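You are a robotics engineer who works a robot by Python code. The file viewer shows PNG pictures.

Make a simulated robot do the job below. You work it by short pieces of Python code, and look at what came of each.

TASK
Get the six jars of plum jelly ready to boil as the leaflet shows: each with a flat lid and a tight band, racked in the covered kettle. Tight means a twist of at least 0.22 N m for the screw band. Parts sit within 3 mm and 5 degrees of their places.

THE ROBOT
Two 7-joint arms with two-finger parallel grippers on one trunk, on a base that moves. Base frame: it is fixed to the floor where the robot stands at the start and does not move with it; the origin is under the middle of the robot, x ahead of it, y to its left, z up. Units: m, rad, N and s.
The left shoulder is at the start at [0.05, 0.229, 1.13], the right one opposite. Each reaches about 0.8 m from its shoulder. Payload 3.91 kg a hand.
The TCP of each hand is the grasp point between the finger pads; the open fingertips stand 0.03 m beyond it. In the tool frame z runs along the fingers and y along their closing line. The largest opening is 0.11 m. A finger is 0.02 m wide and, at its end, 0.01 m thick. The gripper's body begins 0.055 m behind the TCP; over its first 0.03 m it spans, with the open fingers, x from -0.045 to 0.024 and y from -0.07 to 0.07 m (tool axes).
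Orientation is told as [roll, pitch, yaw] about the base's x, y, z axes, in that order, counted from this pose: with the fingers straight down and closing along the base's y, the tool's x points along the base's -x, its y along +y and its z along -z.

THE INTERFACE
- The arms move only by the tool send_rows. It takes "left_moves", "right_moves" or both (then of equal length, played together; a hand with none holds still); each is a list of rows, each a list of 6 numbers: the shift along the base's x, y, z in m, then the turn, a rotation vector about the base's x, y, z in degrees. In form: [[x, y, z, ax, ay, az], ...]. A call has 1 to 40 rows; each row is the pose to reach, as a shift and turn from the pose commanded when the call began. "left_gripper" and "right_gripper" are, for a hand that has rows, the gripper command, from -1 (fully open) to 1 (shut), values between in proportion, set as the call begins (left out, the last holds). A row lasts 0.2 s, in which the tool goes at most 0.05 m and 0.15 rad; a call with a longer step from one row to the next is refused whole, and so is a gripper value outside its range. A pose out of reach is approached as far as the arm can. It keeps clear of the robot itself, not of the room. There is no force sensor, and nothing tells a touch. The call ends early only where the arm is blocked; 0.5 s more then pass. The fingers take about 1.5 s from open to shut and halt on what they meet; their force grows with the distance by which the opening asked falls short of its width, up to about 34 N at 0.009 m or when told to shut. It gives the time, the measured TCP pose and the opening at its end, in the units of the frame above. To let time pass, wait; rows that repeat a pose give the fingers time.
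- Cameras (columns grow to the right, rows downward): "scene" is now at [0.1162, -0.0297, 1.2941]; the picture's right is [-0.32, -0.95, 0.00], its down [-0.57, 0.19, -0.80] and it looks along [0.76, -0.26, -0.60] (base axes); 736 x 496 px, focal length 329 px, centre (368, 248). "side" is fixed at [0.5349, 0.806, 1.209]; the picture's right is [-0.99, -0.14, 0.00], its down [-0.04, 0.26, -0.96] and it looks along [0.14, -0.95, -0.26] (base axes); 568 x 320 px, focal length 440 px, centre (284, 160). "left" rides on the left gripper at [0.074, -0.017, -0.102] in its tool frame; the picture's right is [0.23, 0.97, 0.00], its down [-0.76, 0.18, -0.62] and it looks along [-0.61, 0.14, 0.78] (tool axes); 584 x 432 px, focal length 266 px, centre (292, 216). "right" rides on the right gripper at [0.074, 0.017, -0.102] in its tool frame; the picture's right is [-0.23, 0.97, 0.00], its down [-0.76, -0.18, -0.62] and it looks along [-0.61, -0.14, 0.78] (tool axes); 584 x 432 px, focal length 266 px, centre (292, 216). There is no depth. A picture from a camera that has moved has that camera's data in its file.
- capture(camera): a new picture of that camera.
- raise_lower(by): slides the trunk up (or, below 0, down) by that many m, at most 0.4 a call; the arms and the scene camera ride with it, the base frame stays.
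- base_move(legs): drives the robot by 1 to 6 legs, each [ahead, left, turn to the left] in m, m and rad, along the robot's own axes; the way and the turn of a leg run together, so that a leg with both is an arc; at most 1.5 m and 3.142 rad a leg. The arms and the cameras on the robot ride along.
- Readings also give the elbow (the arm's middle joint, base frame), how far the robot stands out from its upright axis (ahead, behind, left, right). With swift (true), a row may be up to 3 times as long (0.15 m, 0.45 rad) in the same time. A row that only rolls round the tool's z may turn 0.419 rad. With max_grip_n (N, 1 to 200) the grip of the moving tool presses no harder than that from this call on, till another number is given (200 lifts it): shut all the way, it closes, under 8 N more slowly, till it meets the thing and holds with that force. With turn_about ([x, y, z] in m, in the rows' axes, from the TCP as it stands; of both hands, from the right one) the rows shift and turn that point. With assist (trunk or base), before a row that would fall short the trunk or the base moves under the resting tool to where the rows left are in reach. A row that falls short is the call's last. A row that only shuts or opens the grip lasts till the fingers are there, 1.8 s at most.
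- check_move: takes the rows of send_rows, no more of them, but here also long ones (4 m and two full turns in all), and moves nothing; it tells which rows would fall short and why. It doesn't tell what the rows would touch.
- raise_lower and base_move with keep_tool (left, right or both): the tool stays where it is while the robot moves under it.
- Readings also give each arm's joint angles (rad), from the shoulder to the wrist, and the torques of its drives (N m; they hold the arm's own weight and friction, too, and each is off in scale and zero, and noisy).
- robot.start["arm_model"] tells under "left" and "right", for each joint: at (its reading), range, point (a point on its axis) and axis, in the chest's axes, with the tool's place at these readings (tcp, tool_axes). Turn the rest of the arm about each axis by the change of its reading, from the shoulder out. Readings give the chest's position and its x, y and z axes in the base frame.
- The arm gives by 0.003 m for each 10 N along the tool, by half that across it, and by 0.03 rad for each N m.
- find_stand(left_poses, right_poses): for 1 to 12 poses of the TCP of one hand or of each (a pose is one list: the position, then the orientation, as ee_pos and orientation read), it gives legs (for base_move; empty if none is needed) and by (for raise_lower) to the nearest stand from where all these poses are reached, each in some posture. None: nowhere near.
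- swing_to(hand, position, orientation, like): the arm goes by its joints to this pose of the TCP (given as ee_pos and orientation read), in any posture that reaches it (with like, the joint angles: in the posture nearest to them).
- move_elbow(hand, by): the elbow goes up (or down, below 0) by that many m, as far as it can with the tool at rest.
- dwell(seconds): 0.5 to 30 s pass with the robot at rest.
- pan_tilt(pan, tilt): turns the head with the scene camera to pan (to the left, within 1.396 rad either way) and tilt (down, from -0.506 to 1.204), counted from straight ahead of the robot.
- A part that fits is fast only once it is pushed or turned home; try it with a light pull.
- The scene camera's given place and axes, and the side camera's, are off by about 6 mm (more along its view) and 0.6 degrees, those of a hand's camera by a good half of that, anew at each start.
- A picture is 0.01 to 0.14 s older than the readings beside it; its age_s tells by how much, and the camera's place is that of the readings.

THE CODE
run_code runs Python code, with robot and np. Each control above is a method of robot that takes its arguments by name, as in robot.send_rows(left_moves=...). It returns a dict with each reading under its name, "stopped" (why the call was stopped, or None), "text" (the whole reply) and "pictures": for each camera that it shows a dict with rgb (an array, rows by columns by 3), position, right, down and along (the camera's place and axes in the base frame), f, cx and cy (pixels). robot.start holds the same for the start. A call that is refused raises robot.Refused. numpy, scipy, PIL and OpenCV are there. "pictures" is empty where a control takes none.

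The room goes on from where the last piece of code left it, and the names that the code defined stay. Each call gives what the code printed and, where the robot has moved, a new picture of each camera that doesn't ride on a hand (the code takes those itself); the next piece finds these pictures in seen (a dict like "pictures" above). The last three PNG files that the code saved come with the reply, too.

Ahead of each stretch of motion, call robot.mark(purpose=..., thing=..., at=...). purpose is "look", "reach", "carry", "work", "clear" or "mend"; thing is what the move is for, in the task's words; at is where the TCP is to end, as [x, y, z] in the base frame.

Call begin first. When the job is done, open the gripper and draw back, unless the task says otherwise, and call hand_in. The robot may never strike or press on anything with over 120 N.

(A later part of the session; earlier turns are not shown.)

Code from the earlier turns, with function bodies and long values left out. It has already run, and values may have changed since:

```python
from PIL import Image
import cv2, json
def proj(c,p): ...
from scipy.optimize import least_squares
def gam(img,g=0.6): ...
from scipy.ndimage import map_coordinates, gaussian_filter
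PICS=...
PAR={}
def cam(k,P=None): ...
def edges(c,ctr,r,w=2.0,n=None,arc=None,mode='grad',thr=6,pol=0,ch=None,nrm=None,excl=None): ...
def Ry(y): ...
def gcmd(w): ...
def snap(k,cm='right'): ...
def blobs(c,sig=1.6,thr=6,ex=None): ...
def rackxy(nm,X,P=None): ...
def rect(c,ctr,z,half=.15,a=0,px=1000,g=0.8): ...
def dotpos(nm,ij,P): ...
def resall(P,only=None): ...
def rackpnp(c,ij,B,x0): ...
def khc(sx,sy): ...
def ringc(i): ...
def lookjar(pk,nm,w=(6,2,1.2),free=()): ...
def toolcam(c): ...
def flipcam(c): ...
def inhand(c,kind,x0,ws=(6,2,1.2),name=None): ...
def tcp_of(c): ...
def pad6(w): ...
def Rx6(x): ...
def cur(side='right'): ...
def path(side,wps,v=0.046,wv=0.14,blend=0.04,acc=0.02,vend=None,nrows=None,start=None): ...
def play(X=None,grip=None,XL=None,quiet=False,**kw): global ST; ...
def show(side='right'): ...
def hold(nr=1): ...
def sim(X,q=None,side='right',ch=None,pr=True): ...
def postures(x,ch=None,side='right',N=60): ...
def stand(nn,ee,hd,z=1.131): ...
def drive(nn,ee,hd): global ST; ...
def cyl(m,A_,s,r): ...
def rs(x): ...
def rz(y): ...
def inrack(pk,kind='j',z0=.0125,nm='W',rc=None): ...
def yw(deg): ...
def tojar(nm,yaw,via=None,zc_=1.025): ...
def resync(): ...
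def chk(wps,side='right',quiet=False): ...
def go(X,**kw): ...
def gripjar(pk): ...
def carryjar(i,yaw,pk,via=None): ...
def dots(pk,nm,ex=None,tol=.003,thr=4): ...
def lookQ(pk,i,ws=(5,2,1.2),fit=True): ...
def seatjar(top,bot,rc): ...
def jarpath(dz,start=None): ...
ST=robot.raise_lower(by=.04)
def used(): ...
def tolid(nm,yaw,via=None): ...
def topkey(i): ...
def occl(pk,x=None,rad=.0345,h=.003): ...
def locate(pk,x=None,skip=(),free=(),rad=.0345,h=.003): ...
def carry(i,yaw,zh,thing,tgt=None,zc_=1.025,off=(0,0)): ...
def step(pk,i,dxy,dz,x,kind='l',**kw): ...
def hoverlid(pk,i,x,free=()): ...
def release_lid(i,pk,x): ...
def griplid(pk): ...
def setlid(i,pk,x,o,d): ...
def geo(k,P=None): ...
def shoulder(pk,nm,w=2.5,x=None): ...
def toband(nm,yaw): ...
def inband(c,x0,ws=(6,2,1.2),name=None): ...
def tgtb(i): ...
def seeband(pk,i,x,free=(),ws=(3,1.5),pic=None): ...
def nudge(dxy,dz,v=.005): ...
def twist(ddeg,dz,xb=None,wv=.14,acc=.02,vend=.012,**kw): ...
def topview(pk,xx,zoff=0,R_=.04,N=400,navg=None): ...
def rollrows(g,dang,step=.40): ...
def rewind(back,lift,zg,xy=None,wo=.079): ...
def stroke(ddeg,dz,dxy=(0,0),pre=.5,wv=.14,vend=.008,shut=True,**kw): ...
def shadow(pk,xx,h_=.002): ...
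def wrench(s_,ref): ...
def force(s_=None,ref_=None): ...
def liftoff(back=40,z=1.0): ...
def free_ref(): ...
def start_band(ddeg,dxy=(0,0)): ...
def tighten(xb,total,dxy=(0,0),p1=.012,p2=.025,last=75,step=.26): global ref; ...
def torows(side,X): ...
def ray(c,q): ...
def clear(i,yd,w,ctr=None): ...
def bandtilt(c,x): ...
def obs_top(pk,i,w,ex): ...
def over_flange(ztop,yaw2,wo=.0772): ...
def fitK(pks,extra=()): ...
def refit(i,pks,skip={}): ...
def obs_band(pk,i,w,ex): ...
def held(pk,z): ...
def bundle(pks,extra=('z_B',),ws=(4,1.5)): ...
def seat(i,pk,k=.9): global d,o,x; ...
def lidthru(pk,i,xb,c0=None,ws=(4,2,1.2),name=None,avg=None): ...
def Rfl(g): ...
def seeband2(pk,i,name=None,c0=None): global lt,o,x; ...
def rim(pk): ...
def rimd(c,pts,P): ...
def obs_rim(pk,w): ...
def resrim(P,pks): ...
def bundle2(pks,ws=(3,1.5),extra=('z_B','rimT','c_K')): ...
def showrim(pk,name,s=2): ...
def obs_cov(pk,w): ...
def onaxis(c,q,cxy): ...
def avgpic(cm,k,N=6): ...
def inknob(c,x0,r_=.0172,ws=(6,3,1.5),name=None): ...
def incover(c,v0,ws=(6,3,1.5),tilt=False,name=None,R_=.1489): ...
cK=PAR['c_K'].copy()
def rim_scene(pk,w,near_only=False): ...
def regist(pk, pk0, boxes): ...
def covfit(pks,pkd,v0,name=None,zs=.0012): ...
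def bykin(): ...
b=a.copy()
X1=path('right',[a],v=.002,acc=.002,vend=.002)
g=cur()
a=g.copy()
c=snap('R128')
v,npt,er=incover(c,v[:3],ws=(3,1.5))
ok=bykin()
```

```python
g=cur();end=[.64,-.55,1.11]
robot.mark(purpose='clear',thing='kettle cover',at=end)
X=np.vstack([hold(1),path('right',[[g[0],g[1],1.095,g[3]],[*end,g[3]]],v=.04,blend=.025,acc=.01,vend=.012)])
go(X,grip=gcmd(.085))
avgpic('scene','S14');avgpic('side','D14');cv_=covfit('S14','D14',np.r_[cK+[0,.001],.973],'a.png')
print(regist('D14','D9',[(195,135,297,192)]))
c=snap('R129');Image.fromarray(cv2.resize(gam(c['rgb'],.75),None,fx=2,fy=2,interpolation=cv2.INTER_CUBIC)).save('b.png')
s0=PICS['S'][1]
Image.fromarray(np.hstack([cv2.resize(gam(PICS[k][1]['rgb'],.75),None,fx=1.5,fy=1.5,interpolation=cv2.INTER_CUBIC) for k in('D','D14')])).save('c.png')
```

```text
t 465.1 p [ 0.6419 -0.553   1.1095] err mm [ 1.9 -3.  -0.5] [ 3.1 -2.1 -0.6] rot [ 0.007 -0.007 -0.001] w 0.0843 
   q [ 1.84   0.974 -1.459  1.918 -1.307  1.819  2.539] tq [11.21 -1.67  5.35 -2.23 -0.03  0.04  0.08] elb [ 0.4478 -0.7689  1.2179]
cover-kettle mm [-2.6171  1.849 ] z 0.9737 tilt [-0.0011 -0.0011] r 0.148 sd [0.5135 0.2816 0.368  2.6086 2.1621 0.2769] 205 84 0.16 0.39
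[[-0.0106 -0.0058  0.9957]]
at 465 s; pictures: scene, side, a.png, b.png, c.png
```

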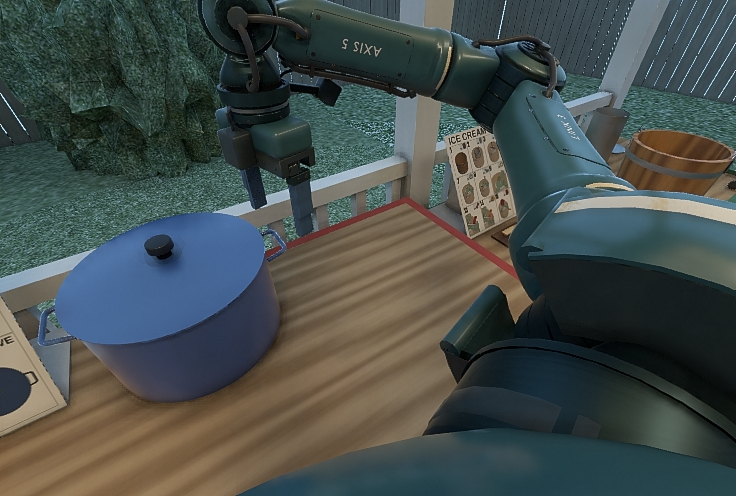

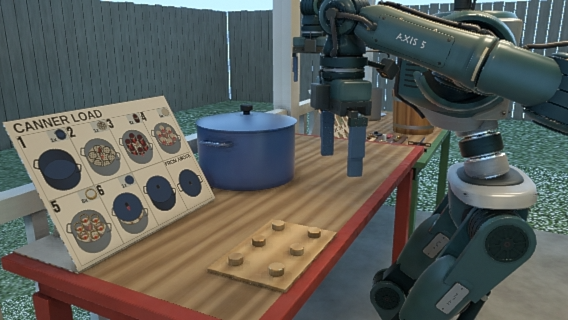

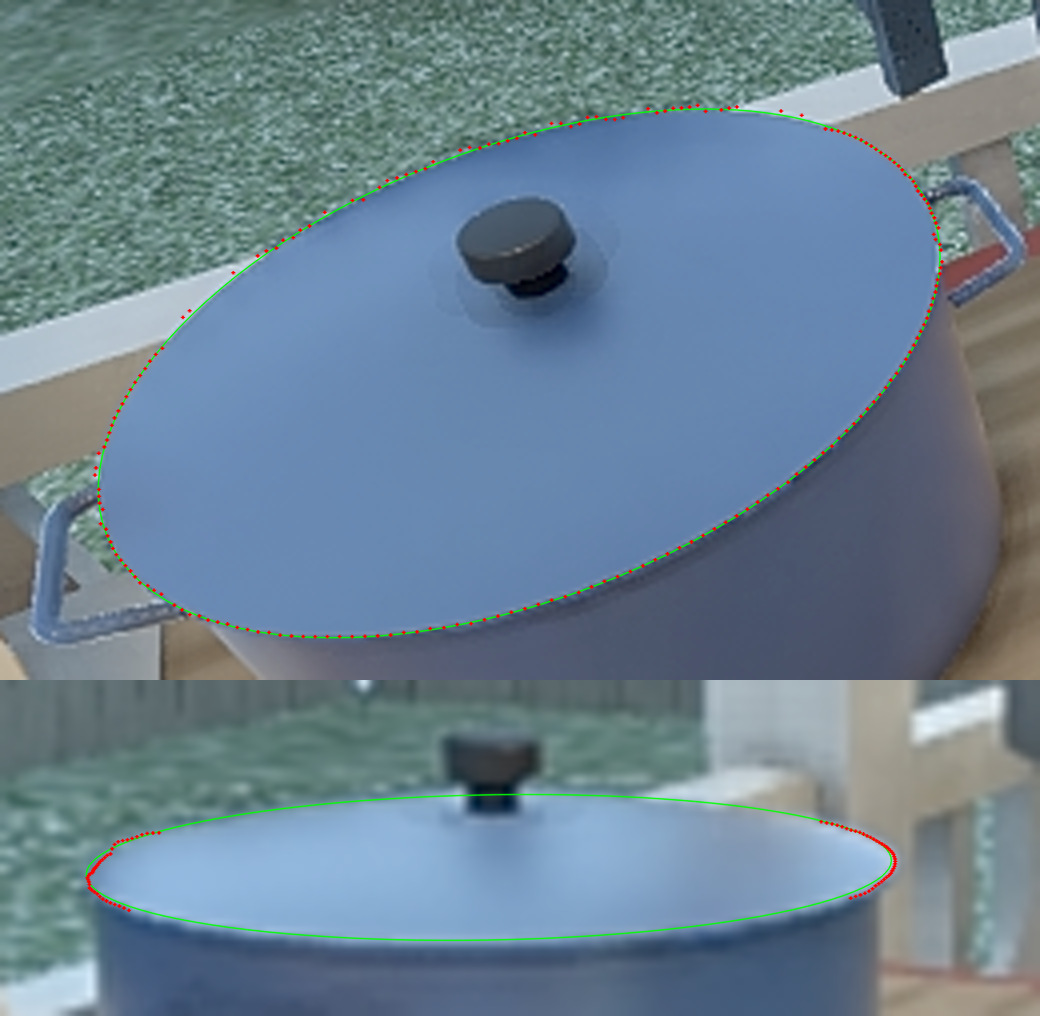

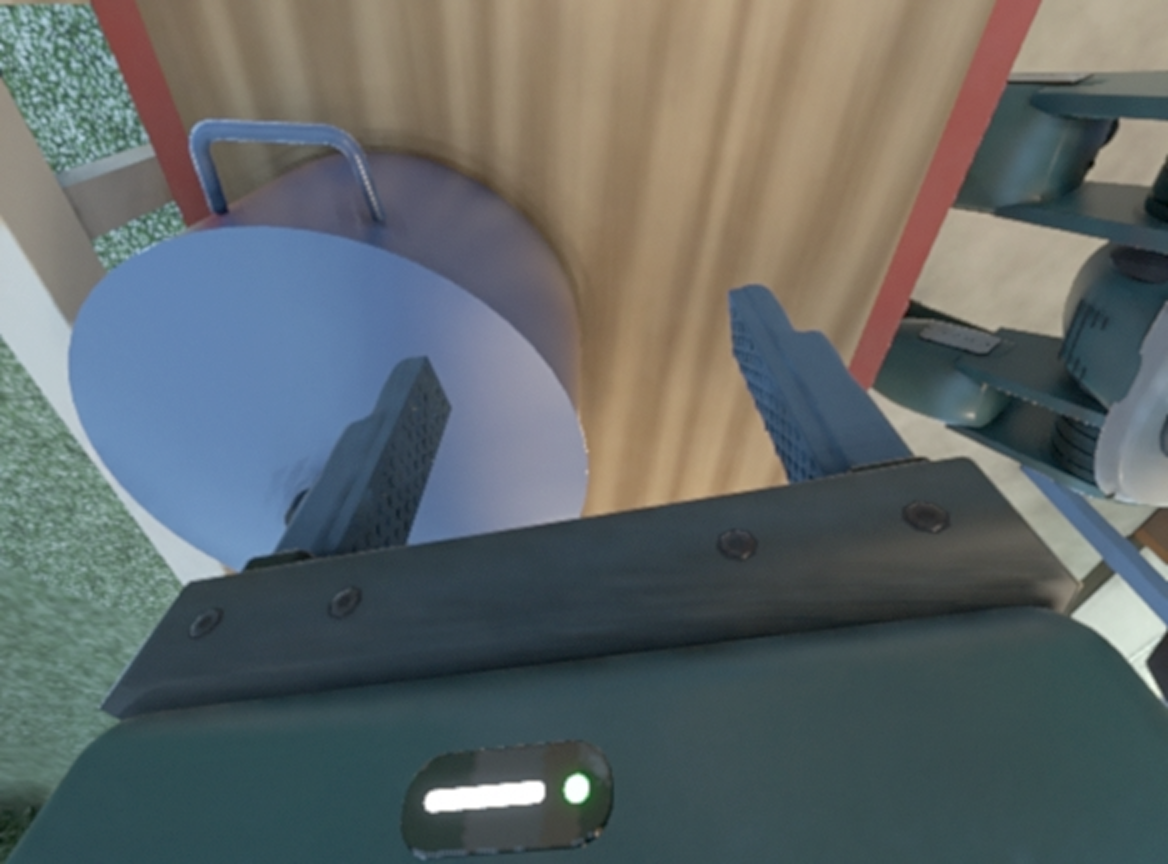

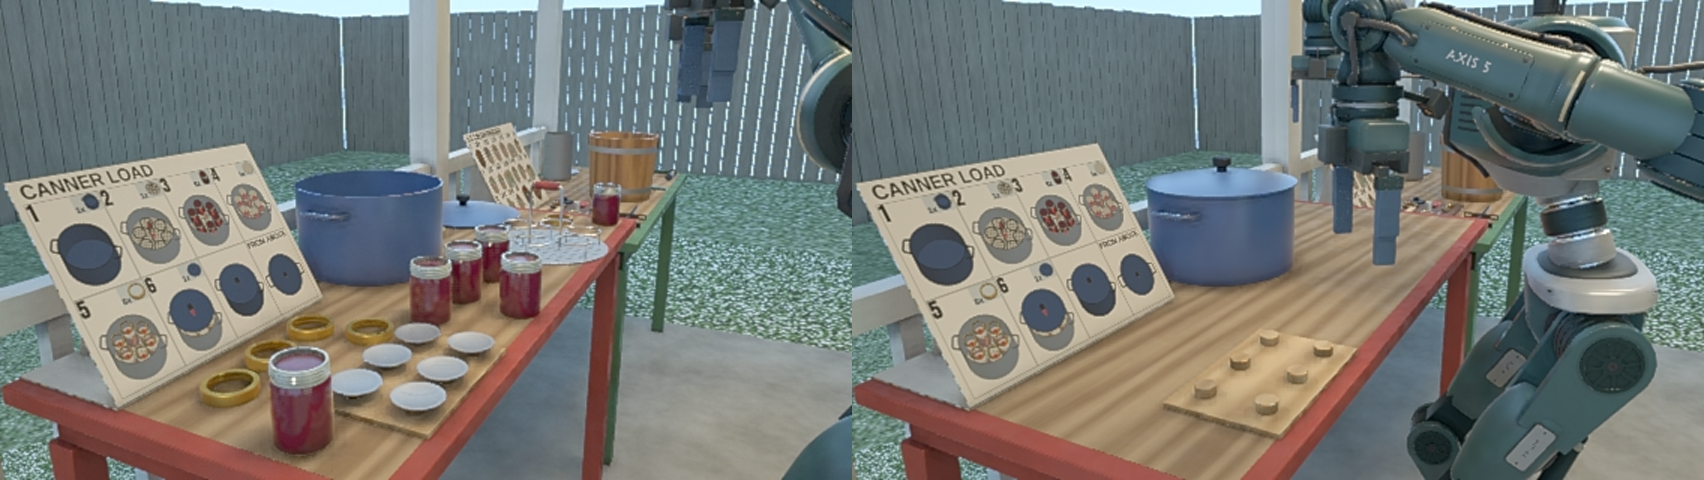

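```python
def lateral(c,pts):
    D=np.array(c['along'])+np.outer((pts[:,0]-c['cx'])/c['f'],c['right'])+np.outer((pts[:,1]-c['cy'])/c['f'],c['down']);p0=np.array(c['position'])
    h=np.linalg.norm(D[:,:2],axis=1);U=D[:,:2]/h[:,None];w_=PAR['c_K']-p0[:2];t=U@w_
    return -(U[:,0]*w_[1]-U[:,1]*w_[0]),p0[2]+D[:,2]/h*t
def sil(c,R_,zs,sg,w=2,thr=2.5,ch=None):
    p0=np.array(c['position']);w_=PAR['c_K']-p0[:2];L_=np.linalg.norm(w_);a=np.arctan2(w_[1],w_[0])+sg*np.arcsin(R_/L_)
    T=p0[:2]+np.sqrt(L_**2-R_**2)*np.array([np.cos(a),np.sin(a)]);q=proj(c,np.array([[*T,z] for z in zs]));ti=q[-1]-q[0];ti/=np.linalg.norm(ti);ni=np.array([ti[1],-ti[0]])
    img=c['rgb'].astype(float);img=img if ch is None else (img@np.array(ch,float))[...,None];s=np.arange(-w-1,w+1.01,.25);out=[]
    for qi in q:
        pr=sum(np.stack([map_coordinates(img[...,j],((qi+s[:,None]*ni+k*.7*ti-.5)[:,::-1]).T,order=1) for j in range(img.shape[2])],1) for k in(-1,0,1))/3
        gr=np.linalg.norm(np.gradient(gaussian_filter(pr,(1.6,0),mode='nearest'),.25,axis=0),axis=1)[4:-4];i=gr.argmax()
        if 0<i<len(gr)-1 and gr[i]>thr: out.append(qi+(s[4+i]+.125*(gr[i-1]-gr[i+1])/(gr[i-1]-2*gr[i]+gr[i+1]))*ni)
    return np.array(out).reshape(-1,2)
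def symm(pk,zr=(.83,.935),pr=True):
    c=cam(pk);w_=PAR['c_K']-np.array(c['position'])[:2];w_/=np.linalg.norm(w_);lat=np.array([-w_[1],w_[0]]);res={}
    mids=[]
    for sg in(1,-1):
        pts=sil(c,.1445,np.linspace(*zr,50),sg,w=2.5);r_,z=lateral(c,pts)
        s=least_squares(lambda u:(r_-u[0]-u[1]*(z-.93))*1e3,[np.median(r_),0],loss='cauchy',f_scale=.3);mids.append((np.median(r_),*s.x,len(r_),np.median(np.abs(s.fun))))
    m=np.array(mids);wall=m[:,0].mean();wall2=m[:,1].mean()+m[:,2].mean()*.04
    cv2_=[]
    for sg in(1,-1):
        a=np.arctan2(w_[1],w_[0])+sg*(np.pi/2+np.arcsin(.148/np.linalg.norm(PAR['c_K']-np.array(c['position'])[:2])))
        pts=edges(c,[*PAR['c_K'],.973],.1484,2.5,n=360,arc=(a,.3),thr=2.5);cv2_.append(np.percentile(sg*lateral(c,pts)[0],80)*sg)
    kb=[np.median(lateral(c,sil(c,.0185,np.linspace(1.009,1.015,5),sg,w=3))[0]) for sg in(1,-1)]
    if pr: print(pk,'lat',lat.round(2),'wall',(m[:,0]*1e3).round(1),'slope',(m[:,2]*1e3).round(1),m[:,3],m[:,4].round(2),'cover',(np.array(cv2_)*1e3).round(1),'knob',(np.array(kb)*1e3).round(1),'=> cover',round((np.mean(cv2_)-wall)*1e3,2),round((np.mean(cv2_)-wall2)*1e3,2),'knob',round((np.mean(kb)-wall)*1e3,2))
    return lat,np.mean(cv2_)-wall,np.mean(kb)-wall
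for a_,b_ in(('S11','D11'),('S12','D12'),('S13','D13'),('S14','D14')):
    r1=symm(a_);r2=symm(b_,zr=(.885,.955));print('   cover xy',np.linalg.solve([r1[0],r2[0]],[r1[1],r2[1]])*1e3,'knob xy',np.linalg.solve([r1[0],r2[0]],[r1[2],r2[2]])*1e3)
c=robot.capture(camera='left')['pictures']['left'];Image.fromarray(gam(c['rgb'],.75)).save('a.png')
```

```text
S11 lat [0.23 0.97] wall [ 146.1 -144.8] slope [-0.4 15.4] [50. 50.] [0.04 0.57] cover [ 147.5 -148. ] knob [ 17.7 -19.1] => cover -0.95 -1.79 knob -1.35
D11 lat [0.97 0.23] wall [ 147.  -143.9] slope [-47.8  -3. ] [50. 50.] [0.27 0.05] cover [ 147.6 -147.1] knob [ 20.8 -14.3] => cover -1.24 -0.08 knob 1.76
   cover xy [-1.1032 -0.7147] knob xy [ 2.2507 -1.9235]
S12 lat [0.23 0.97] wall [ 146.1 -144.9] slope [-0.5 -4.4] [50. 49.] [0.06 0.39] cover [ 148.8 -147.5] knob [ 20.7 -16.1] => cover 0.01 0.34 knob 1.67
D12 lat [0.97 0.23] wall [ 147. -144.] slope [-47.6  -1.8] [50. 50.] [0.26 0.06] cover [ 147.9 -147.9] knob [ 19.9 -14.5] => cover -1.51 -0.38 knob 1.16
   cover xy [-1.6389  0.4028] knob xy [0.8432 1.5144]
S13 lat [0.23 0.97] wall [ 146.1 -144.7] slope [-0.6 16.9] [50. 47.] [0.06 0.68] cover [ 150.  -147.2] knob [ 20.2 -16.6] => cover 0.72 -0.2 knob 1.1
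D13 lat [0.97 0.23] wall [ 147. -144.] slope [-47.7  -1.8] [50. 50.] [0.29 0.06] cover [ 148.5 -146.9] knob [ 23.4 -14.3] => cover -0.69 0.46 knob 3.06
   cover xy [-0.9337  0.9578] knob xy [3.0428 0.4102]
S14 lat [0.23 0.97] wall [ 146.2 -144.8] slope [-0.  -4.3] [50. 47.] [0.05 0.33] cover [ 150.2 -148.1] knob [ 19.9 -16.8] => cover 0.37 0.66 knob 0.84
D14 lat [0.97 0.23] wall [ 147. -144.] slope [-48.4  -1.1] [50. 50.] [0.24 0.06] cover [ 146.8 -149.5] knob [ 17.2 -19.5] => cover -2.85 -1.71 knob -2.69
   cover xy [-3.1869  1.1409] knob xy [-3.1401  1.6115]
at 465 s; pictures: a.png
```

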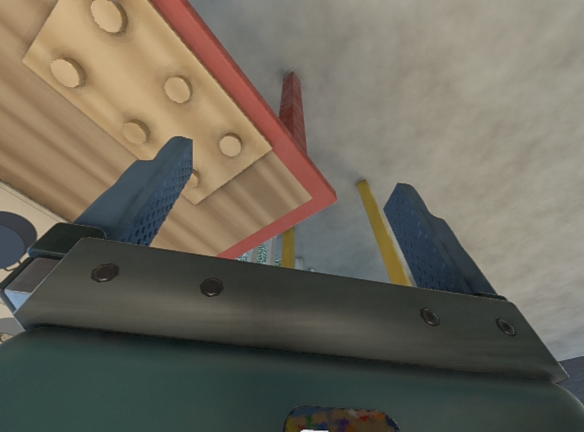

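```python
pd=np.array([.89,-.456]);pd/=np.linalg.norm(pd);kpos=cK+np.array([-.0025,.0014]);yp=np.arctan2(pd[0],-pd[1])-2*np.pi;print(np.degrees(yp),np.degrees(cur()[3]))
tg=kpos+pd*.006-np.array([.002,-.0015])
robot.mark(purpose='mend',thing='kettle cover',at=[float(tg[0]),float(tg[1]),1.027])
X=path('right',[[*tg,1.095,yp],[*tg,1.027,yp]],v=.04,blend=.025,acc=.012,vend=.005);sim(X);go(X)
c=snap('R130');v,npt,er=incover(c,[0,.006,-.053],name='a.png');print(v,npt,er);kv=inknob(c,np.array([v[0]+.001,v[1],v[2]+.045]),r_=.0184,name='b.png');print(kv)
avgpic('scene','S15');avgpic('side','D15');cv_=covfit('S15','D15',np.r_[kpos,.973]);ok=bykin();print('by the arm',ok,(ok[:2]-cK)*1e3)
```

```text
-297.1287660593737 -273.4384728470919
q [ 1.6816  0.3393 -1.5969  1.0634 -1.4846  1.631   2.6898] err 0.0 min elbow z 1.197 elb [ 0.5753 -0.618   1.1972]
t 468.2 p [ 0.8277 -0.4548  1.0244] err mm [ 1.2 -1.  -2.6] [ 2.8 -1.5 -0.3] rot [-0.    -0.009  0.003] w 0.0843 
   q [ 1.691  0.339 -1.614  1.054 -1.475  1.618  2.677] tq [17.03  0.19  5.07 -1.1  -0.1  -0.1   0.03] elb [ 0.574  -0.6181  1.1978]
[ 0.0009  0.0058 -0.0538  0.      0.    ] 123 0.17
(array([ 0.0016,  0.0047, -0.0088,  0.0184]), 37, 0.11)
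cover-kettle mm [-2.2363  1.2736] z 0.9737 tilt [0.0017 0.0015] r 0.1487 sd [0.497  0.2771 0.3524 2.575  2.1984 0.2599] 197 82 0.22 0.3
by the arm [ 0.8234 -0.4514  0.9706] [-2.2629  2.6022]
at 468 s; pictures: scene, side, a.png, b.png
```

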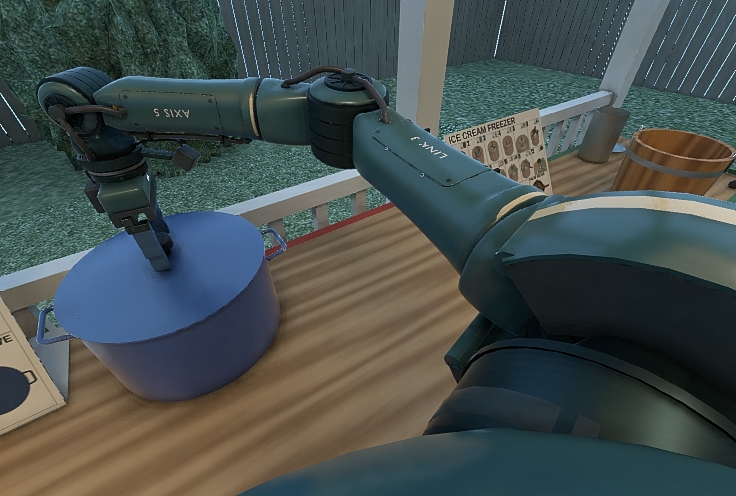

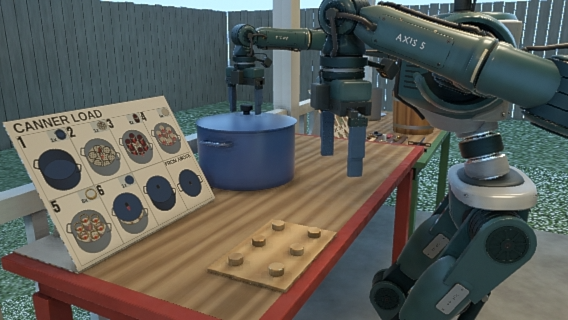

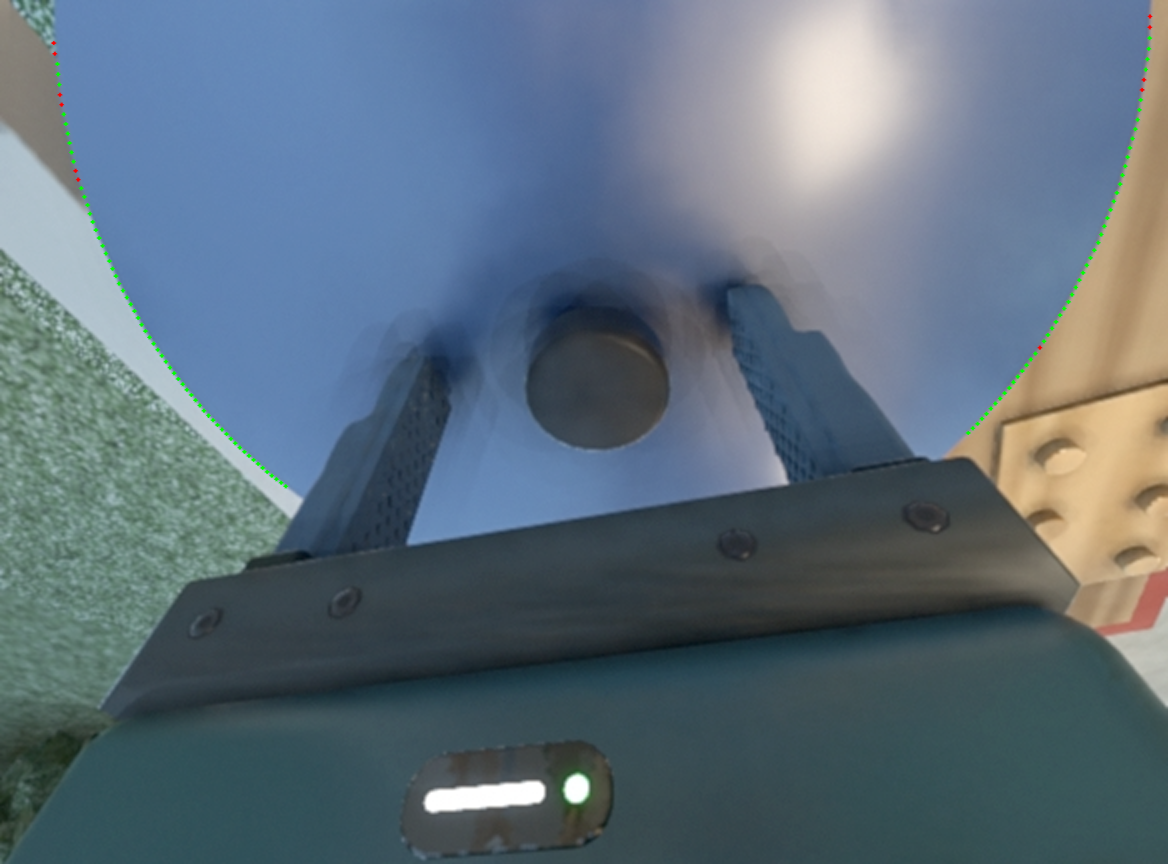

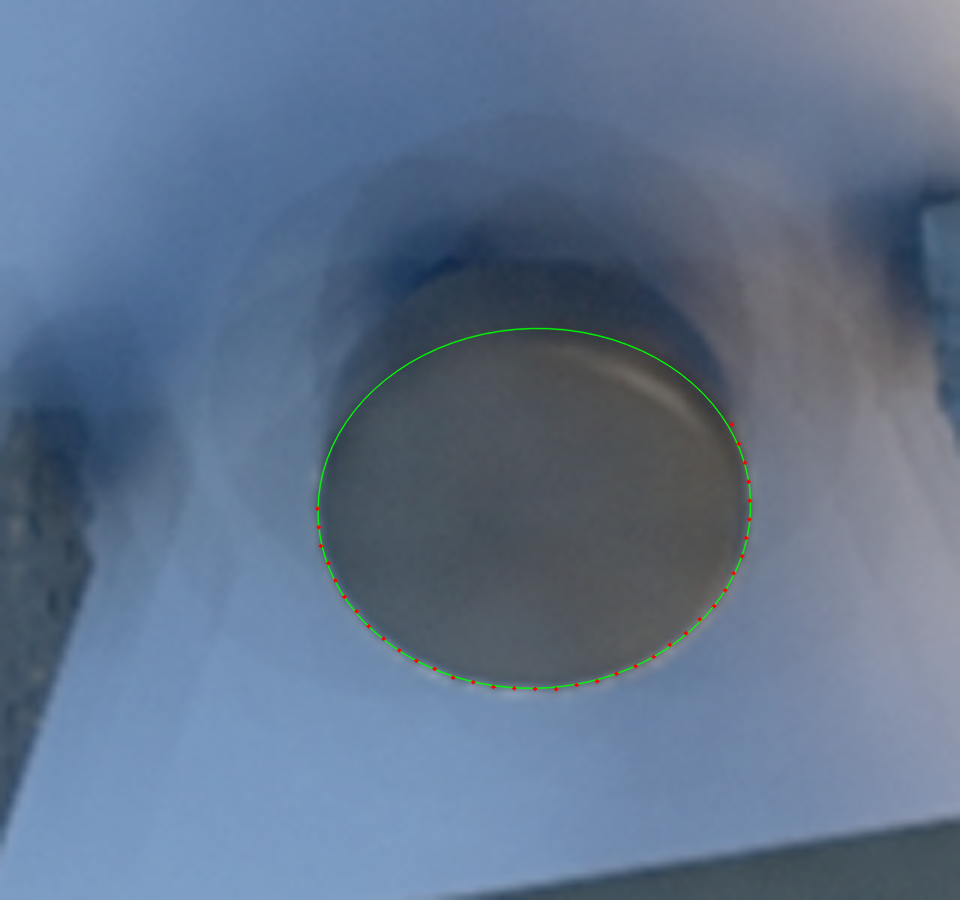

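```python
go(hold(1),grip=gcmd(.0424))
c=snap('R131');v,npt,er=incover(c,[.001,.003,-.0538],ws=(5,3,1.5));print(v,npt,er);kv=inknob(c,np.array([v[0]+.001,v[1]-.001,v[2]+.045]),r_=.0184,ws=(3,1.5));print(kv)
avgpic('scene','S16');avgpic('side','D16');cv_=covfit('S16','D16',np.r_[cK,.973],'a.png');ok=bykin();print('by the arm',ok,(ok[:2]-cK)*1e3)
r1=symm('S16');r2=symm('D16',zr=(.885,.955));print('   cover xy',np.linalg.solve([r1[0],r2[0]],[r1[1],r2[1]])*1e3)
```

```text
t 469.1 p [ 0.8277 -0.4548  1.0242] err mm [ 1.2 -1.  -2.8] [ 2.5 -1.1 -0.4] rot [-0.    -0.009  0.003] w 0.0424 
   q [ 1.691  0.339 -1.614  1.056 -1.475  1.618  2.677] tq [17.37  0.31  5.01 -1.29 -0.11 -0.07  0.07] elb [ 0.574  -0.6181  1.1978]
[ 0.0009  0.0033 -0.0536  0.      0.    ] 137 0.15
(array([ 0.002 ,  0.002 , -0.0086,  0.0182]), 25, 0.09)
cover-kettle mm [-0.2081  0.2253] z 0.9736 tilt [0.003  0.0033] r 0.1486 sd [0.4841 0.2754 0.3494 2.6122 2.2058 0.2591] 184 84 0.21 0.26
by the arm [ 0.8257 -0.4526  0.9706] [0.0023 1.4427]
S16 lat [0.23 0.97] wall [ 146.2 -144.8] slope [-0.5 -7.7] [50. 49.] [0.06 0.32] cover [ 149.1 -148. ] knob [ 19.5 -17.4] => cover -0.14 0.4 knob 0.37
numpy/_core/fromnumeric.py:3860: RuntimeWarning: Mean of empty slice.
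  return _methods._mean(a, axis=axis, dtype=dtype,
numpy/_core/_methods.py:144: RuntimeWarning: invalid value encountered in scalar divide
  ret = ret.dtype.type(ret / rcount)
D16 lat [0.97 0.23] wall [ 147. -144.] slope [-47.1  -2. ] [50. 50.] [0.28 0.06] cover [ 147.8 -147. ] knob [21. nan] => cover -1.1 0.01 knob nan
   cover xy [-1.1574  0.1313]
at 469 s; pictures: scene, side, a.png
```

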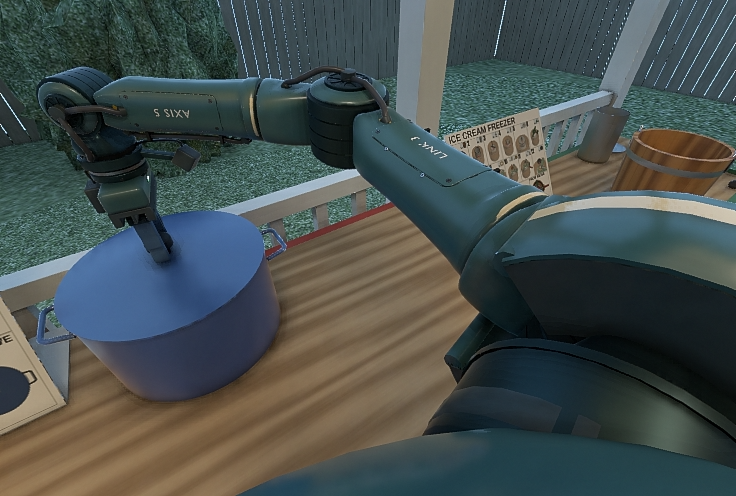

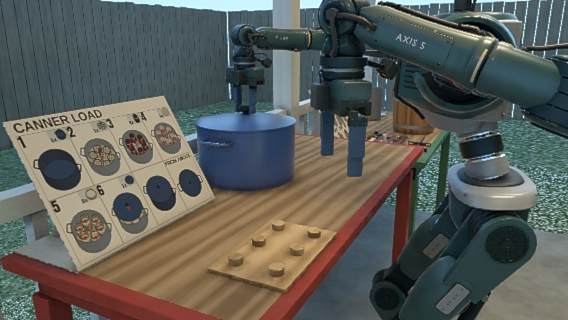

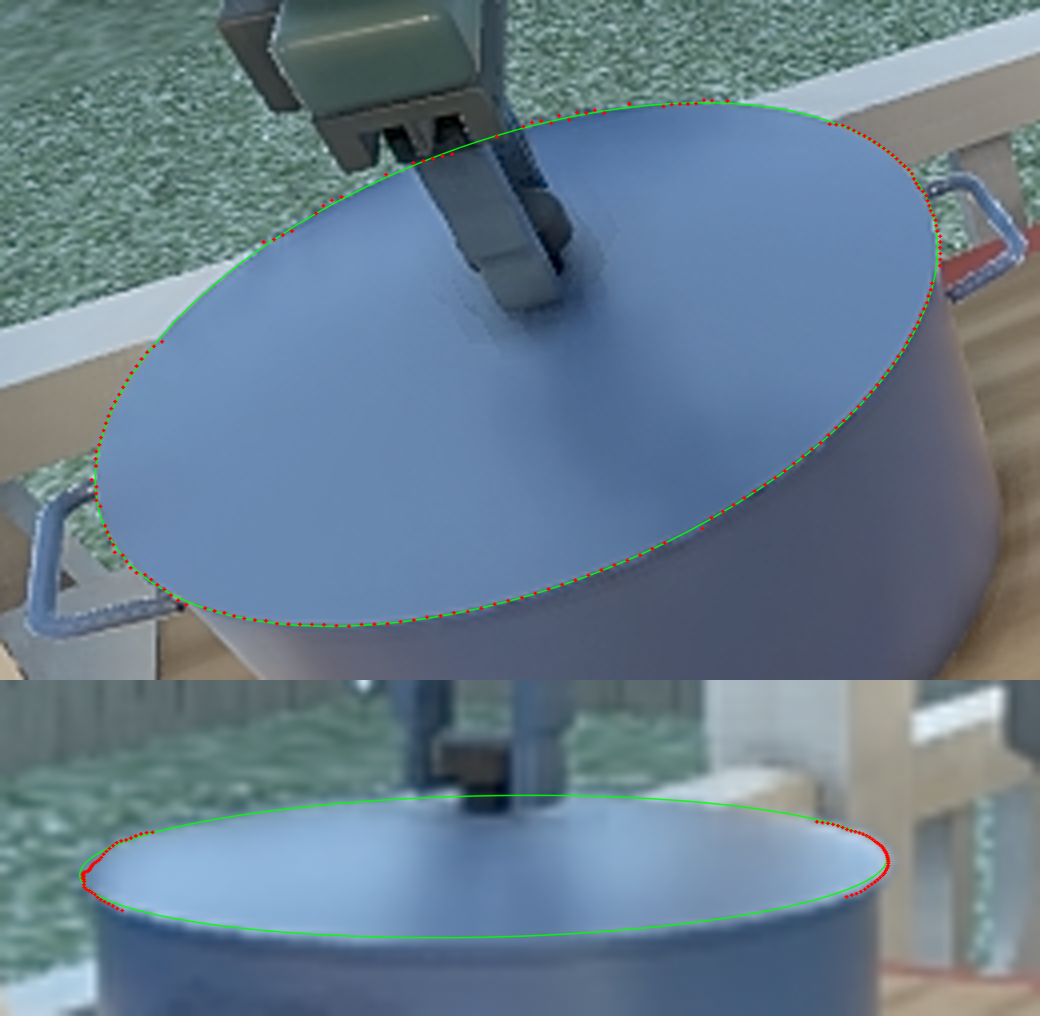

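```python
g=cur();end=[.62,-.57,1.11]
robot.mark(purpose='clear',thing='kettle cover',at=end)
X=np.vstack([hold(1),path('right',[[g[0],g[1],1.097,g[3]],[*end,g[3]]],v=.04,blend=.025,acc=.01,vend=.012)])
go(X,grip=-1)
avgpic('scene','S17');avgpic('side','D17');cv_=covfit('S17','D17',np.r_[cK,.973],'a.png')
r1=symm('S17');r2=symm('D17',zr=(.885,.955));print('   cover xy',np.linalg.solve([r1[0],r2[0]],[r1[1],r2[1]])*1e3,'knob xy',np.linalg.solve([r1[0],r2[0]],[r1[2],r2[2]])*1e3)
print('kettle, board, leaflet moved px',regist('D17','D',[(200,135,262,165),(20,130,170,230)]))
print(ST['left_width'],ST['right_width'],ST['left_ee_pos'])
```

```text
t 472.7 p [ 0.6238 -0.5689  1.1083] err mm [ 3.8  1.1 -1.7] [ 4.3  0.5 -1.8] rot [-0.001 -0.011  0.003] w 0.1094 
   q [ 1.869  1.056 -1.477  1.981 -1.293  1.827  2.929] tq [10.47 -2.03  5.32 -2.29  0.02  0.06  0.03] elb [ 0.4269 -0.7807  1.216 ]
cover-kettle mm [0.055  0.1622] z 0.9736 tilt [0.0019 0.0027] r 0.1486 sd [0.4722 0.2778 0.3407 2.5731 2.1193 0.2552] 195 81 0.2 0.22
S17 lat [0.23 0.97] wall [ 146.1 -144.8] slope [-0.5 -5.4] [50. 48.] [0.06 0.39] cover [ 149.1 -147.7] knob [ 19.2 -17.5] => cover 0.04 0.46 knob 0.11
D17 lat [0.97 0.23] wall [ 147.  -143.9] slope [-48.   -1.6] [50. 50.] [0.29 0.07] cover [ 148.1 -147.1] knob [ 18.1 -17. ] => cover -0.98 0.16 knob -0.95
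   cover xy [-1.0771  0.2965] knob xy [-1.0639  0.3678]
kettle, board, leaflet moved px [[ 0.0503 -0.0141  0.9609]
 [-0.005   0.0039  0.9999]]
0.11 0.1094 [0.5412, 0.1495, 1.0491]
at 473 s; pictures: scene, side, a.png
```

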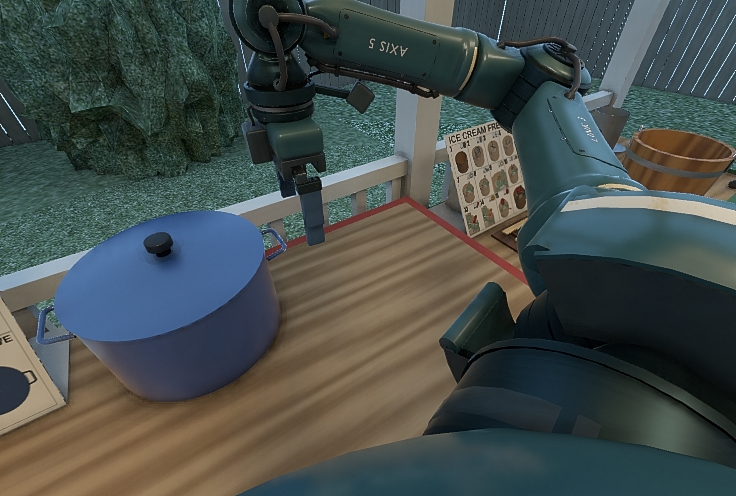

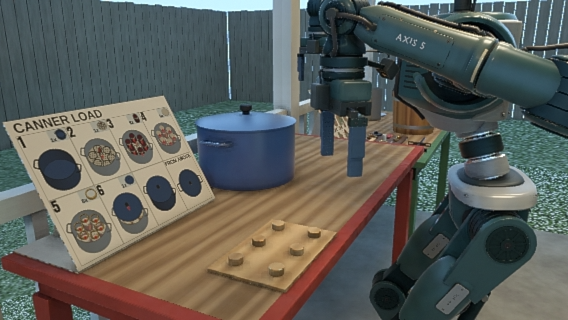

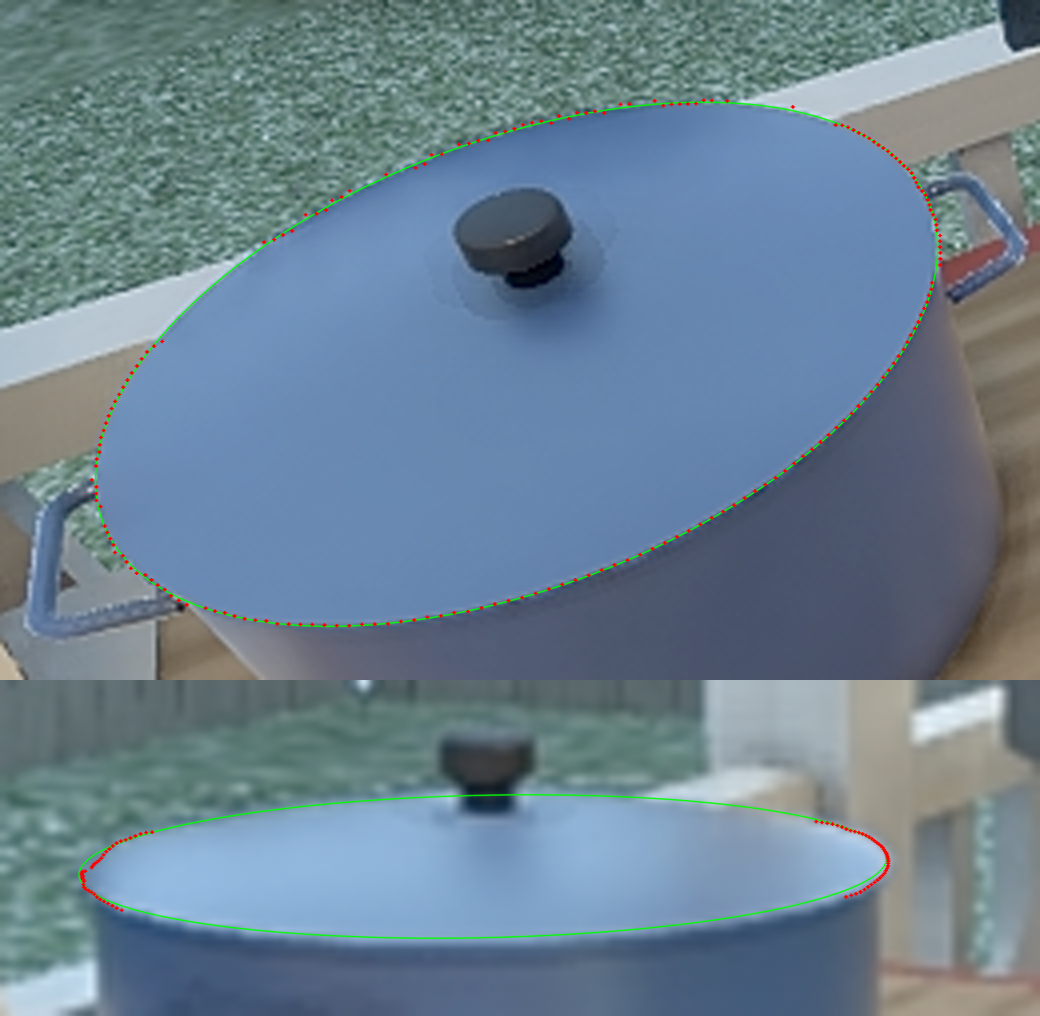

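Request:
hand_in()

```text
Handed in.
```

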